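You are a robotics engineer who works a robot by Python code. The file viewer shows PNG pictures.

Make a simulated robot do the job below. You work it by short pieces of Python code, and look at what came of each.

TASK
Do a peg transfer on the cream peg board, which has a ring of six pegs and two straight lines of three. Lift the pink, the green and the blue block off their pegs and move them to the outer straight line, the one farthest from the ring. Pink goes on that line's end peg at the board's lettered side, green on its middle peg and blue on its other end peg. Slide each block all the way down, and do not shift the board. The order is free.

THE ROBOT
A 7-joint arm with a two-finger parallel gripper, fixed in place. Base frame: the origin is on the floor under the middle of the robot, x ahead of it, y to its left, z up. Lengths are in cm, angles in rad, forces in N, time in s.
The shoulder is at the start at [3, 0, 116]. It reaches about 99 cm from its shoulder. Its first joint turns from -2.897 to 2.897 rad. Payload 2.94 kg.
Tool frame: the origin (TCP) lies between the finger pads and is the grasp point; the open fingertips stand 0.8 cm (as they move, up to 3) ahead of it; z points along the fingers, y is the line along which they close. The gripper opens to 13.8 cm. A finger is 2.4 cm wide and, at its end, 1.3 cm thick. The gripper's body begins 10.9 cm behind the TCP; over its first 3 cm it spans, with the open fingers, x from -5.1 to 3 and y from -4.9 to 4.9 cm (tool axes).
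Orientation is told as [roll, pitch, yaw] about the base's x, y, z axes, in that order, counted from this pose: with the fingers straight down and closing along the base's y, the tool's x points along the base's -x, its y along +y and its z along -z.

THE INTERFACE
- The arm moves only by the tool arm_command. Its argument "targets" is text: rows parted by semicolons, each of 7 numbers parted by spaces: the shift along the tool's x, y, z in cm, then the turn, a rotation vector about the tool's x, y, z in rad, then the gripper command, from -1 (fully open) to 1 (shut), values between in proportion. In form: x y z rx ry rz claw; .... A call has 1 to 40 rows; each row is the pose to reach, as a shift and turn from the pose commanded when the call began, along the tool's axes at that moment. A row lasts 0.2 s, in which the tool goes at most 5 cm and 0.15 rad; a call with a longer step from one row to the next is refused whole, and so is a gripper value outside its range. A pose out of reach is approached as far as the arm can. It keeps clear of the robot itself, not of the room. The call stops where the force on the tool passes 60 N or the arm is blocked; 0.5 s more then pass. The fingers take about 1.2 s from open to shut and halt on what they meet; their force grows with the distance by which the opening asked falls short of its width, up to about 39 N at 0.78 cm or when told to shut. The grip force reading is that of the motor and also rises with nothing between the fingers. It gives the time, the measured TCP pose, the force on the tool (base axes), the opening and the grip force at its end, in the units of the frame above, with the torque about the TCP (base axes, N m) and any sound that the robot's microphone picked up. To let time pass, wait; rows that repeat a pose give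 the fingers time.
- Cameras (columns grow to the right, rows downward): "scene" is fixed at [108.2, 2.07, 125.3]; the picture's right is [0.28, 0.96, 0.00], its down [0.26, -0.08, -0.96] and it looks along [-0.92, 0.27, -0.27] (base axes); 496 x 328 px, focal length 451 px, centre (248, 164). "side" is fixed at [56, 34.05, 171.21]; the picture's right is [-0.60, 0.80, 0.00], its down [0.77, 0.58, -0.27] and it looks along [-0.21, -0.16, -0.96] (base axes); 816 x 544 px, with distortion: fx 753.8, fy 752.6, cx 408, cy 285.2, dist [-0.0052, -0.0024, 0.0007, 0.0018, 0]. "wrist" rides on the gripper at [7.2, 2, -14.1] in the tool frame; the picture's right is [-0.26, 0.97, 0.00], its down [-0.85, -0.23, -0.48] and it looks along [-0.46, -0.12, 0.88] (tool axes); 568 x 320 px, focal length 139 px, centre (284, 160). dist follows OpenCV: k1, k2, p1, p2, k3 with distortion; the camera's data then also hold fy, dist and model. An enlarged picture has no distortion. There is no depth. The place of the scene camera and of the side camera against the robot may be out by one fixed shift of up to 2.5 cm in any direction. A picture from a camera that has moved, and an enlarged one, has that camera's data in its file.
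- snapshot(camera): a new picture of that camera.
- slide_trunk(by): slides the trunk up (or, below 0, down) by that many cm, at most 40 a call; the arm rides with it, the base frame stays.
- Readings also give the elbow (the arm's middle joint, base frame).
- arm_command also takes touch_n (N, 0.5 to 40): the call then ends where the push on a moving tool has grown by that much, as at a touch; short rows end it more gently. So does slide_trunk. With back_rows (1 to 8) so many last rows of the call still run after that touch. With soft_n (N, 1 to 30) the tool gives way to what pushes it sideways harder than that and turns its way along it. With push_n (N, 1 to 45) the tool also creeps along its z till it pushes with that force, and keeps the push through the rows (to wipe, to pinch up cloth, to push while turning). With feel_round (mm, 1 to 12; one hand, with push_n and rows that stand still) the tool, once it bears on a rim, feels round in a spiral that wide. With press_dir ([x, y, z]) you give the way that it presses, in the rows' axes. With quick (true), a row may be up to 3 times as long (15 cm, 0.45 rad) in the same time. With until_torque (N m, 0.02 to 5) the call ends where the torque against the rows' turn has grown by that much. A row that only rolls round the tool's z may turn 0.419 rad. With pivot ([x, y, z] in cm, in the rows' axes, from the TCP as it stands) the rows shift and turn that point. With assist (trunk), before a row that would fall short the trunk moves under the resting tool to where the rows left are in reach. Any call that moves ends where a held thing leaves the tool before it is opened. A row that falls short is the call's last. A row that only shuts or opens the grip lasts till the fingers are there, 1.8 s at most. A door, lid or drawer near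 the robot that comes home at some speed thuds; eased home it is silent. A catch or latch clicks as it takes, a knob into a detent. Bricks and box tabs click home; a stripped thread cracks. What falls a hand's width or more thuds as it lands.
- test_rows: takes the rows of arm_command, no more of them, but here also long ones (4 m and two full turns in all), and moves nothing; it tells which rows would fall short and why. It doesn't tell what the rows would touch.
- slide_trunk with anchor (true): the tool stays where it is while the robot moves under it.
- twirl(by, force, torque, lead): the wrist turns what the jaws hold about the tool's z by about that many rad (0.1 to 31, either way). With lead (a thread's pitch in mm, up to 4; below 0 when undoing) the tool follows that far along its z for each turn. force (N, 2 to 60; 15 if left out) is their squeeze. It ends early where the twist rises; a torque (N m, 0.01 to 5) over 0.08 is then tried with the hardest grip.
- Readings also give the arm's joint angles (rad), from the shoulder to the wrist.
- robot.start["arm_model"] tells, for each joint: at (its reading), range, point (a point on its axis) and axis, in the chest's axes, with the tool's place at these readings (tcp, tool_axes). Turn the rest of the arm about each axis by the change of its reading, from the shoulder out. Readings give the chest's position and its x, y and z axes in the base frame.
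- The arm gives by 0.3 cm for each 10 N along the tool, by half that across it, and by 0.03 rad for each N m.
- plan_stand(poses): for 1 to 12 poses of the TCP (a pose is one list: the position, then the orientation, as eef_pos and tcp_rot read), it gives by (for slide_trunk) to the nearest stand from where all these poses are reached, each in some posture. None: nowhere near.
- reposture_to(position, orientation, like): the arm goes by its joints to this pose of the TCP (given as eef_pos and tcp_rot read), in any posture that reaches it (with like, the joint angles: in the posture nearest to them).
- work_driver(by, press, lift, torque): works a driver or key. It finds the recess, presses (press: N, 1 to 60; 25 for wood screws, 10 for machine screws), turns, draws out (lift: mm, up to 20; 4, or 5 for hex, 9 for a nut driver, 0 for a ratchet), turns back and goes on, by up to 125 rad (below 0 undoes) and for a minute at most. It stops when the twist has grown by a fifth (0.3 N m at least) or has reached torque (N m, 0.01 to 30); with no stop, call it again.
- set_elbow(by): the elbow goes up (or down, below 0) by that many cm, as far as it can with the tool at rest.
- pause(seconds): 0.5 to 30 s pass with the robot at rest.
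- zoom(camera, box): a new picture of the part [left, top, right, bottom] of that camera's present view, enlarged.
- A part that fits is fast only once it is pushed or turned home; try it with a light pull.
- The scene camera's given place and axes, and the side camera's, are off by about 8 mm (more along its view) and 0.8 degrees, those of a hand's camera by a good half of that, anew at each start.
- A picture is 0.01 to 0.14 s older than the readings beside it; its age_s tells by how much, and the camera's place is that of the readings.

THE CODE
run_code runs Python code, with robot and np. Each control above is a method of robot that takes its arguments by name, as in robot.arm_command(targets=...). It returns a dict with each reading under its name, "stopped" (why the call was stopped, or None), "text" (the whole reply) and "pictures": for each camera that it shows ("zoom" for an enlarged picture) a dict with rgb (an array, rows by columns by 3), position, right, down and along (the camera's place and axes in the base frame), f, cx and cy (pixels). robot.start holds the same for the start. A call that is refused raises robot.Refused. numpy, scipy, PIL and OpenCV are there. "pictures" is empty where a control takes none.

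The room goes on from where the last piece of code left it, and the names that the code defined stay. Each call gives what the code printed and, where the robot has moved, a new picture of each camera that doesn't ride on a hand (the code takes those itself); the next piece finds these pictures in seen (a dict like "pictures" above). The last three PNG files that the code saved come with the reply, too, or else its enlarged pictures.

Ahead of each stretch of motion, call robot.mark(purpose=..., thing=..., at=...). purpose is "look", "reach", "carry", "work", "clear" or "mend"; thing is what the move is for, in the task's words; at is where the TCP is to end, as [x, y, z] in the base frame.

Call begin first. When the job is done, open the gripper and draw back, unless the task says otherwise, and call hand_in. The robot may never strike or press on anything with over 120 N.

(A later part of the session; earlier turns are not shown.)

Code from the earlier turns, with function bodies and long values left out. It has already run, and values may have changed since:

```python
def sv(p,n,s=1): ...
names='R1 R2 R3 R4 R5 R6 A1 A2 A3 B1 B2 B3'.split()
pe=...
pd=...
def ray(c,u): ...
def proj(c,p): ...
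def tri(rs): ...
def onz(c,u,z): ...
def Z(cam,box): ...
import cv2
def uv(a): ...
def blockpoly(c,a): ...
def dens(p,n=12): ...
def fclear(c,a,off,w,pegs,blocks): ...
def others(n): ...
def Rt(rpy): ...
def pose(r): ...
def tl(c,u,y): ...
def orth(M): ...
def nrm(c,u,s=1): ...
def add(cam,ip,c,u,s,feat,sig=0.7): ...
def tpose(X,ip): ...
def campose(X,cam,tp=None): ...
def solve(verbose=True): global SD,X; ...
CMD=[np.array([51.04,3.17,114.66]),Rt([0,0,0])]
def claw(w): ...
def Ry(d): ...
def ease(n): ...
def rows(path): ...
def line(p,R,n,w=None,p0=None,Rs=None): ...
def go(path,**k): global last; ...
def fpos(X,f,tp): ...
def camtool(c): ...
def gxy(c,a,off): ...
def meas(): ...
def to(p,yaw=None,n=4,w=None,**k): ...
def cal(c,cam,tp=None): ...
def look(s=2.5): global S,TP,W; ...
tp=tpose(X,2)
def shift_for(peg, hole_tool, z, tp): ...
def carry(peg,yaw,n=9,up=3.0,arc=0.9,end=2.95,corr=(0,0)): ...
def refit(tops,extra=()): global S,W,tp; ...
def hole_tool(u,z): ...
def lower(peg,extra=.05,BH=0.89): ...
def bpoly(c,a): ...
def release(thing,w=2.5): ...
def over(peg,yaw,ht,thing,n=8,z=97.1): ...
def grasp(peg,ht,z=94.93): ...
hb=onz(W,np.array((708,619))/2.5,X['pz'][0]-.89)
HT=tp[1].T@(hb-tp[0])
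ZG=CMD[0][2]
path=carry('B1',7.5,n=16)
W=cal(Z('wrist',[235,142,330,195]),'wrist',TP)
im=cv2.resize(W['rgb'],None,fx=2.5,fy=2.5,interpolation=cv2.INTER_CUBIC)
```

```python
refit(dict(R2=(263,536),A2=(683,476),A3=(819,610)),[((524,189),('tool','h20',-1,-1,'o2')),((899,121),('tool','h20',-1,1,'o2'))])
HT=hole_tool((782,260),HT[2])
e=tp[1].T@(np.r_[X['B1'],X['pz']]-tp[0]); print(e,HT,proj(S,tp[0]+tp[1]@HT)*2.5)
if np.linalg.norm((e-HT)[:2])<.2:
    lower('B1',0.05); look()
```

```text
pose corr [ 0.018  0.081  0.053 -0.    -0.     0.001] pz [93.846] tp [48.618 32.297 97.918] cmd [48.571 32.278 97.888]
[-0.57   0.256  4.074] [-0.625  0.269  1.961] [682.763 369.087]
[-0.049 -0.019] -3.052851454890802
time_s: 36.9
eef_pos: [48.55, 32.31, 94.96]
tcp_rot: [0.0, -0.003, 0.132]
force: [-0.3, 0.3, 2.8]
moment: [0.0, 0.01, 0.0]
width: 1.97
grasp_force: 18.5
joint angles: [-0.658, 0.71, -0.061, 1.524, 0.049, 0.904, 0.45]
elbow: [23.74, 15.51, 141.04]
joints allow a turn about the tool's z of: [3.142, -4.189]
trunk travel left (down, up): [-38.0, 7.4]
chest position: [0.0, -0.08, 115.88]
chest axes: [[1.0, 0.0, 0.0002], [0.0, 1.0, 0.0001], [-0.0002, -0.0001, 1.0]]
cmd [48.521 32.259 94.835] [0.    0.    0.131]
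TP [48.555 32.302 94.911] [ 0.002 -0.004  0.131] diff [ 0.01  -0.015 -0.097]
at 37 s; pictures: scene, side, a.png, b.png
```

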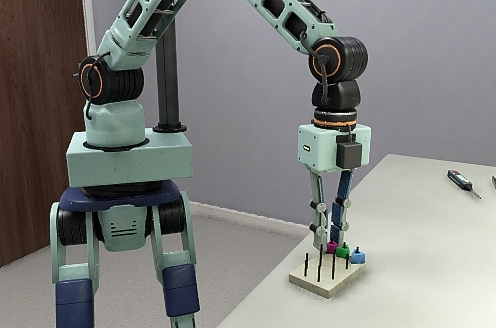

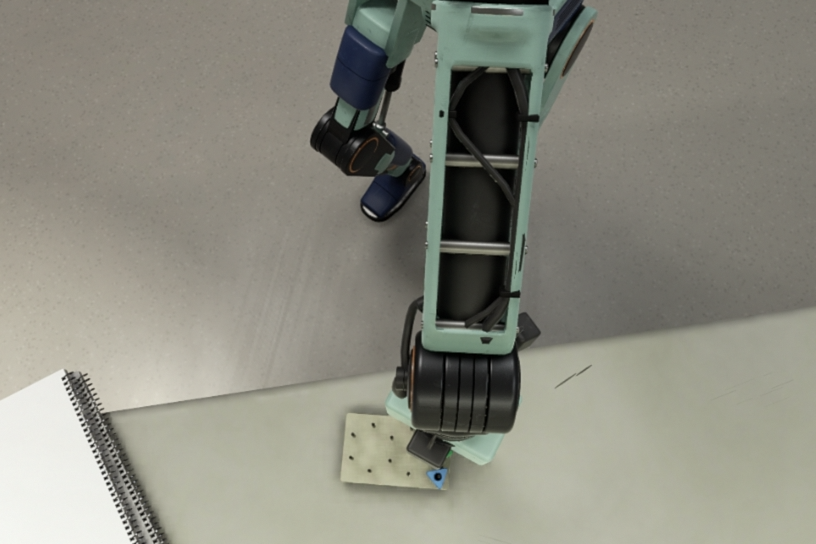

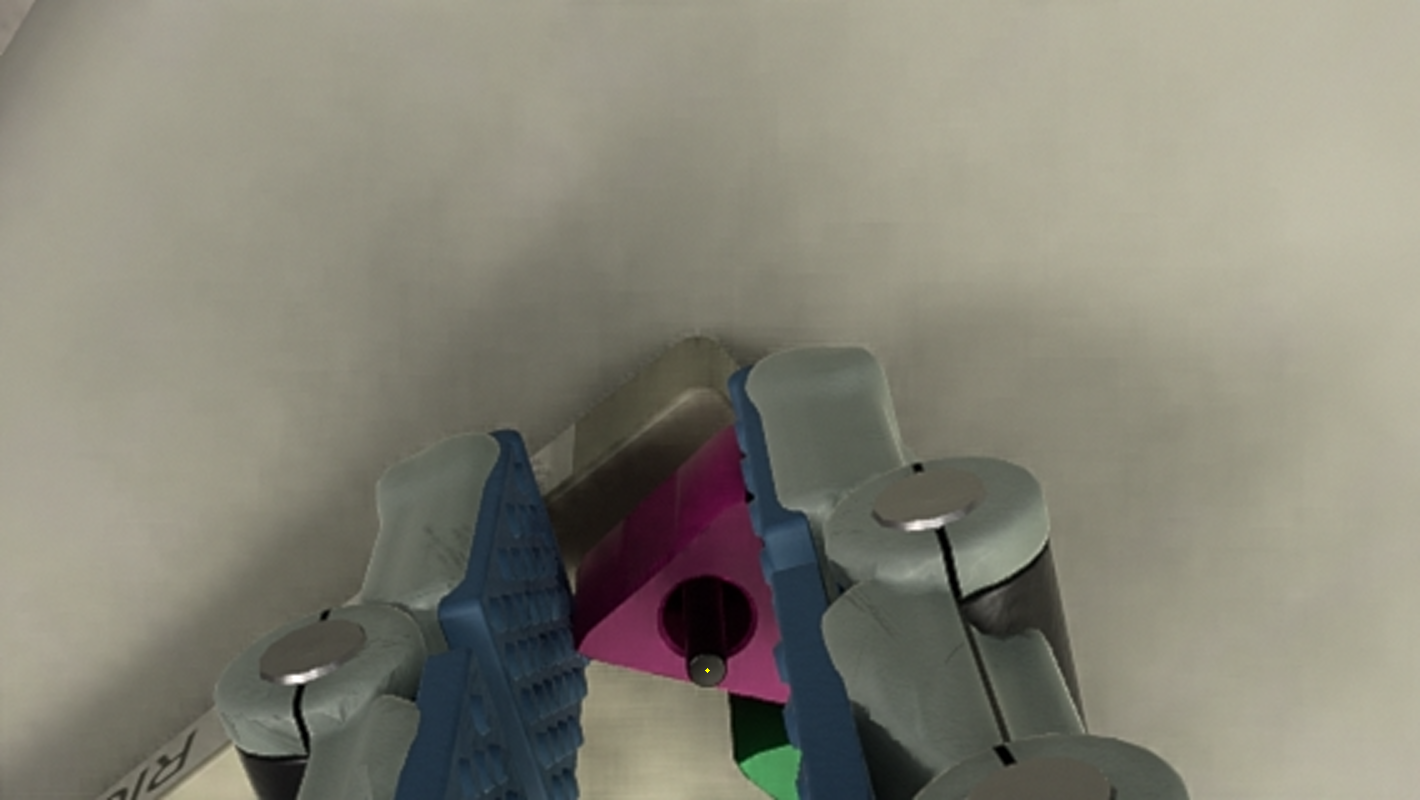

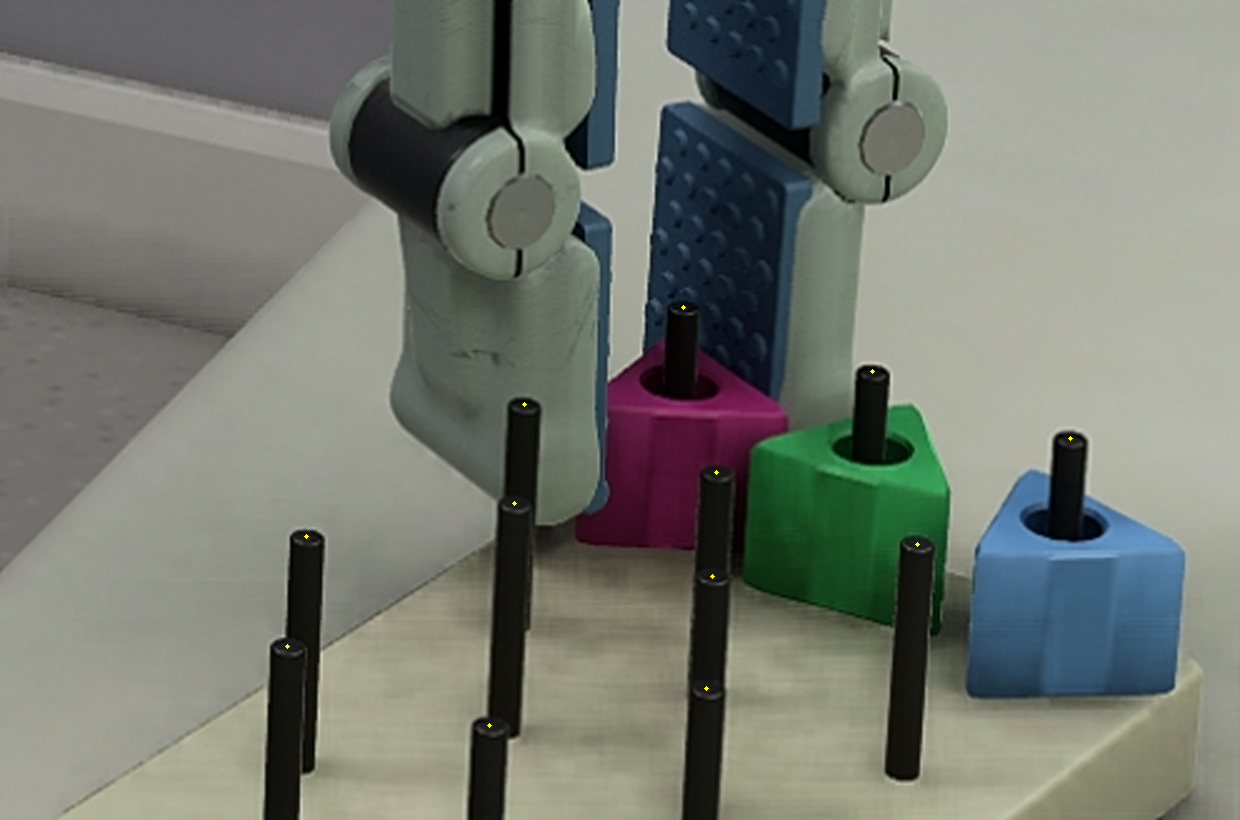

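```python
p0=CMD[0].copy(); pe_=np.array([45.,20.,110.])
robot.mark(purpose='clear',thing='pink block',at=pe_.tolist())
path=[(p0,CMD[1],2.5)]*2+[(p0+[0,0,z],CMD[1],2.5) for z in (.4,1.3,2.6,4.2)]
a0=p0+[0,0,4.2]; a1=p0+[0,0,11]
for t in (.15,.32,.5,.68,.84,.95,1):
    path.append(((1-t)**2*a0+2*t*(1-t)*a1+t*t*pe_,CMD[1],2.5 if t<.2 else 13.8))
go(path)
e2=Z('side',[330,406,464,496]); d2=Z('scene',[284,233,372,300])
for c,pts,s,nm in ((e2,pe,1.5,'a.png'),(d2,pd,2.5,'b.png')):
    im=cv2.resize(c['rgb'],None,fx=s,fy=s,interpolation=cv2.INTER_CUBIC)
    for u in pts*s: cv2.circle(im,(int(u[0]),int(u[1])),2,(255,255,0),-1)
    sv(im,nm)
```

```text
time_s: 40.2
eef_pos: [44.96, 19.89, 110.19]
tcp_rot: [0.0, 0.004, 0.135]
force: [-0.2, -0.1, -0.2]
moment: [-0.01, -0.02, 0.02]
width: 13.78
grasp_force: 0.1
joint angles: [-0.524, 0.291, -0.096, 1.731, 0.033, 1.124, 0.283]
elbow: [14.95, 6.53, 149.45]
joints allow a turn about the tool's z of: [3.491, -3.491]
trunk travel left (down, up): [-38.0, 7.4]
chest position: [0.03, -0.06, 115.88]
chest axes: [[1.0, 0.0, -0.0002], [0.0, 1.0, -0.0001], [0.0002, 0.0001, 1.0]]
cmd [ 45.  20. 110.] [0.    0.    0.131]
at 40 s; pictures: scene, side, a.png, b.png
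```

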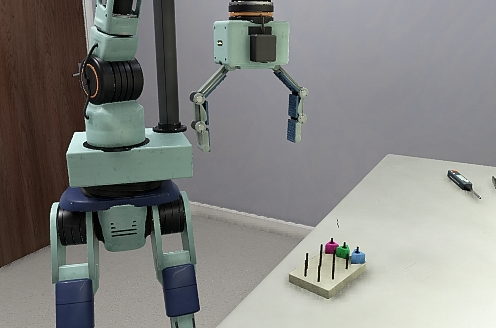

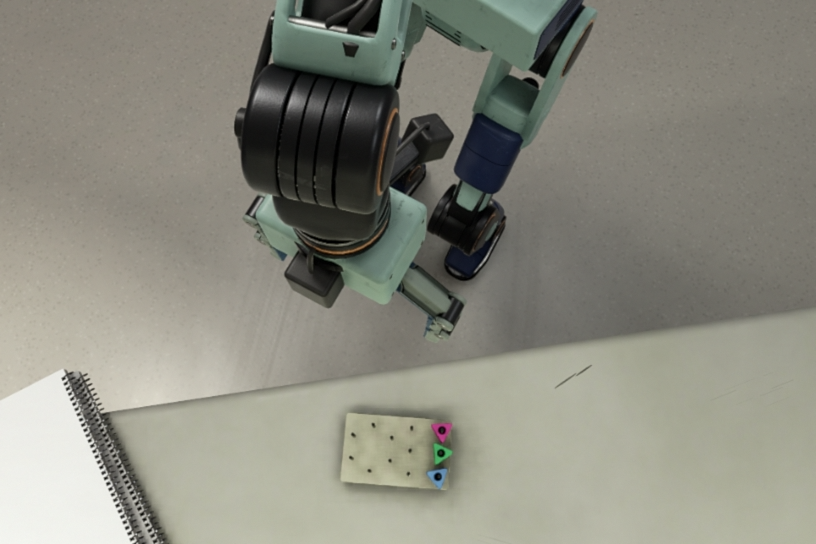

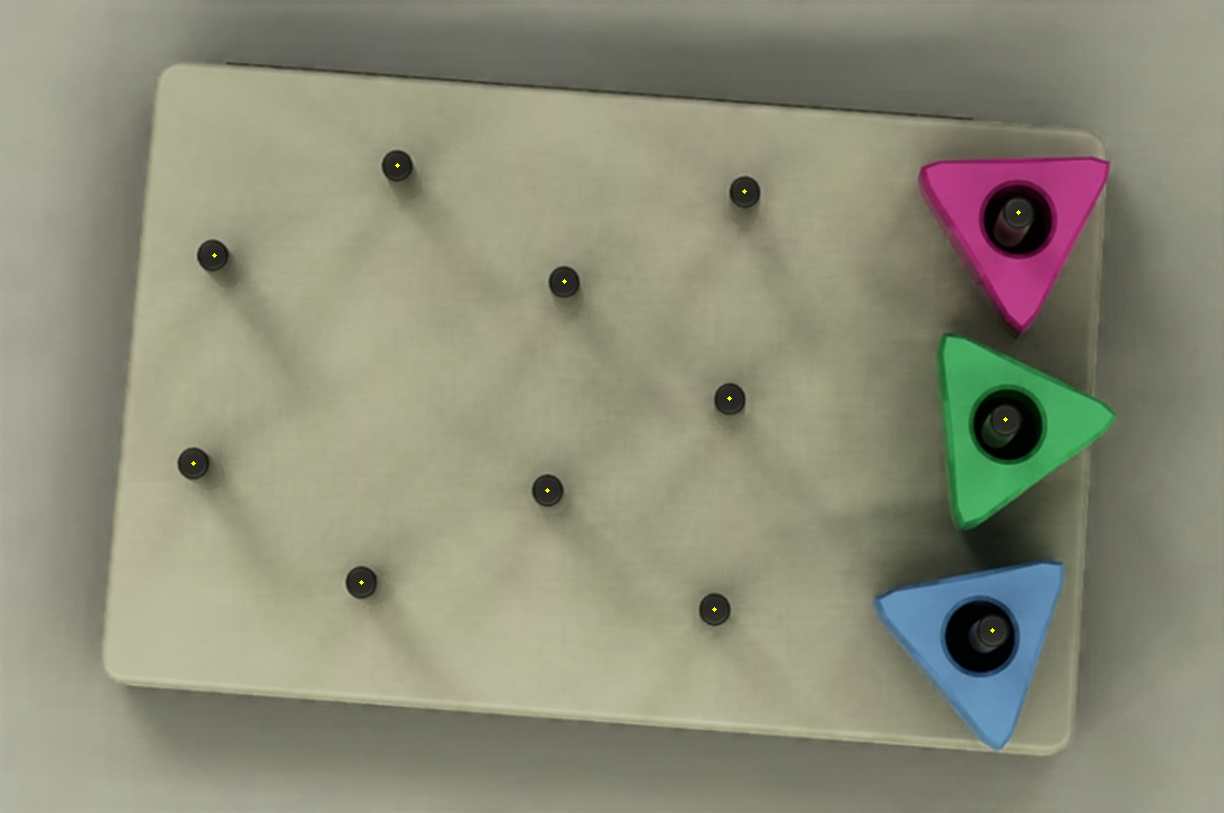

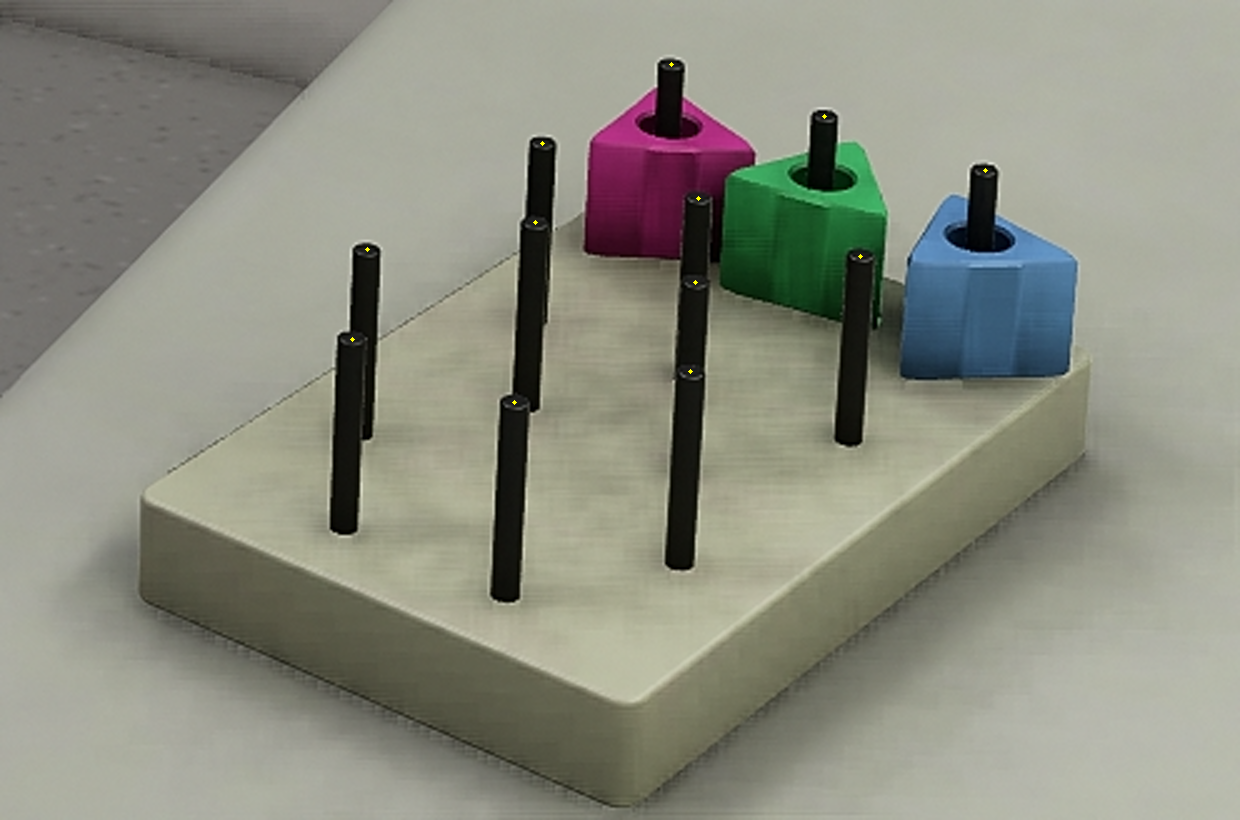

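Request:
hand_in()

```text
Handed in.
```

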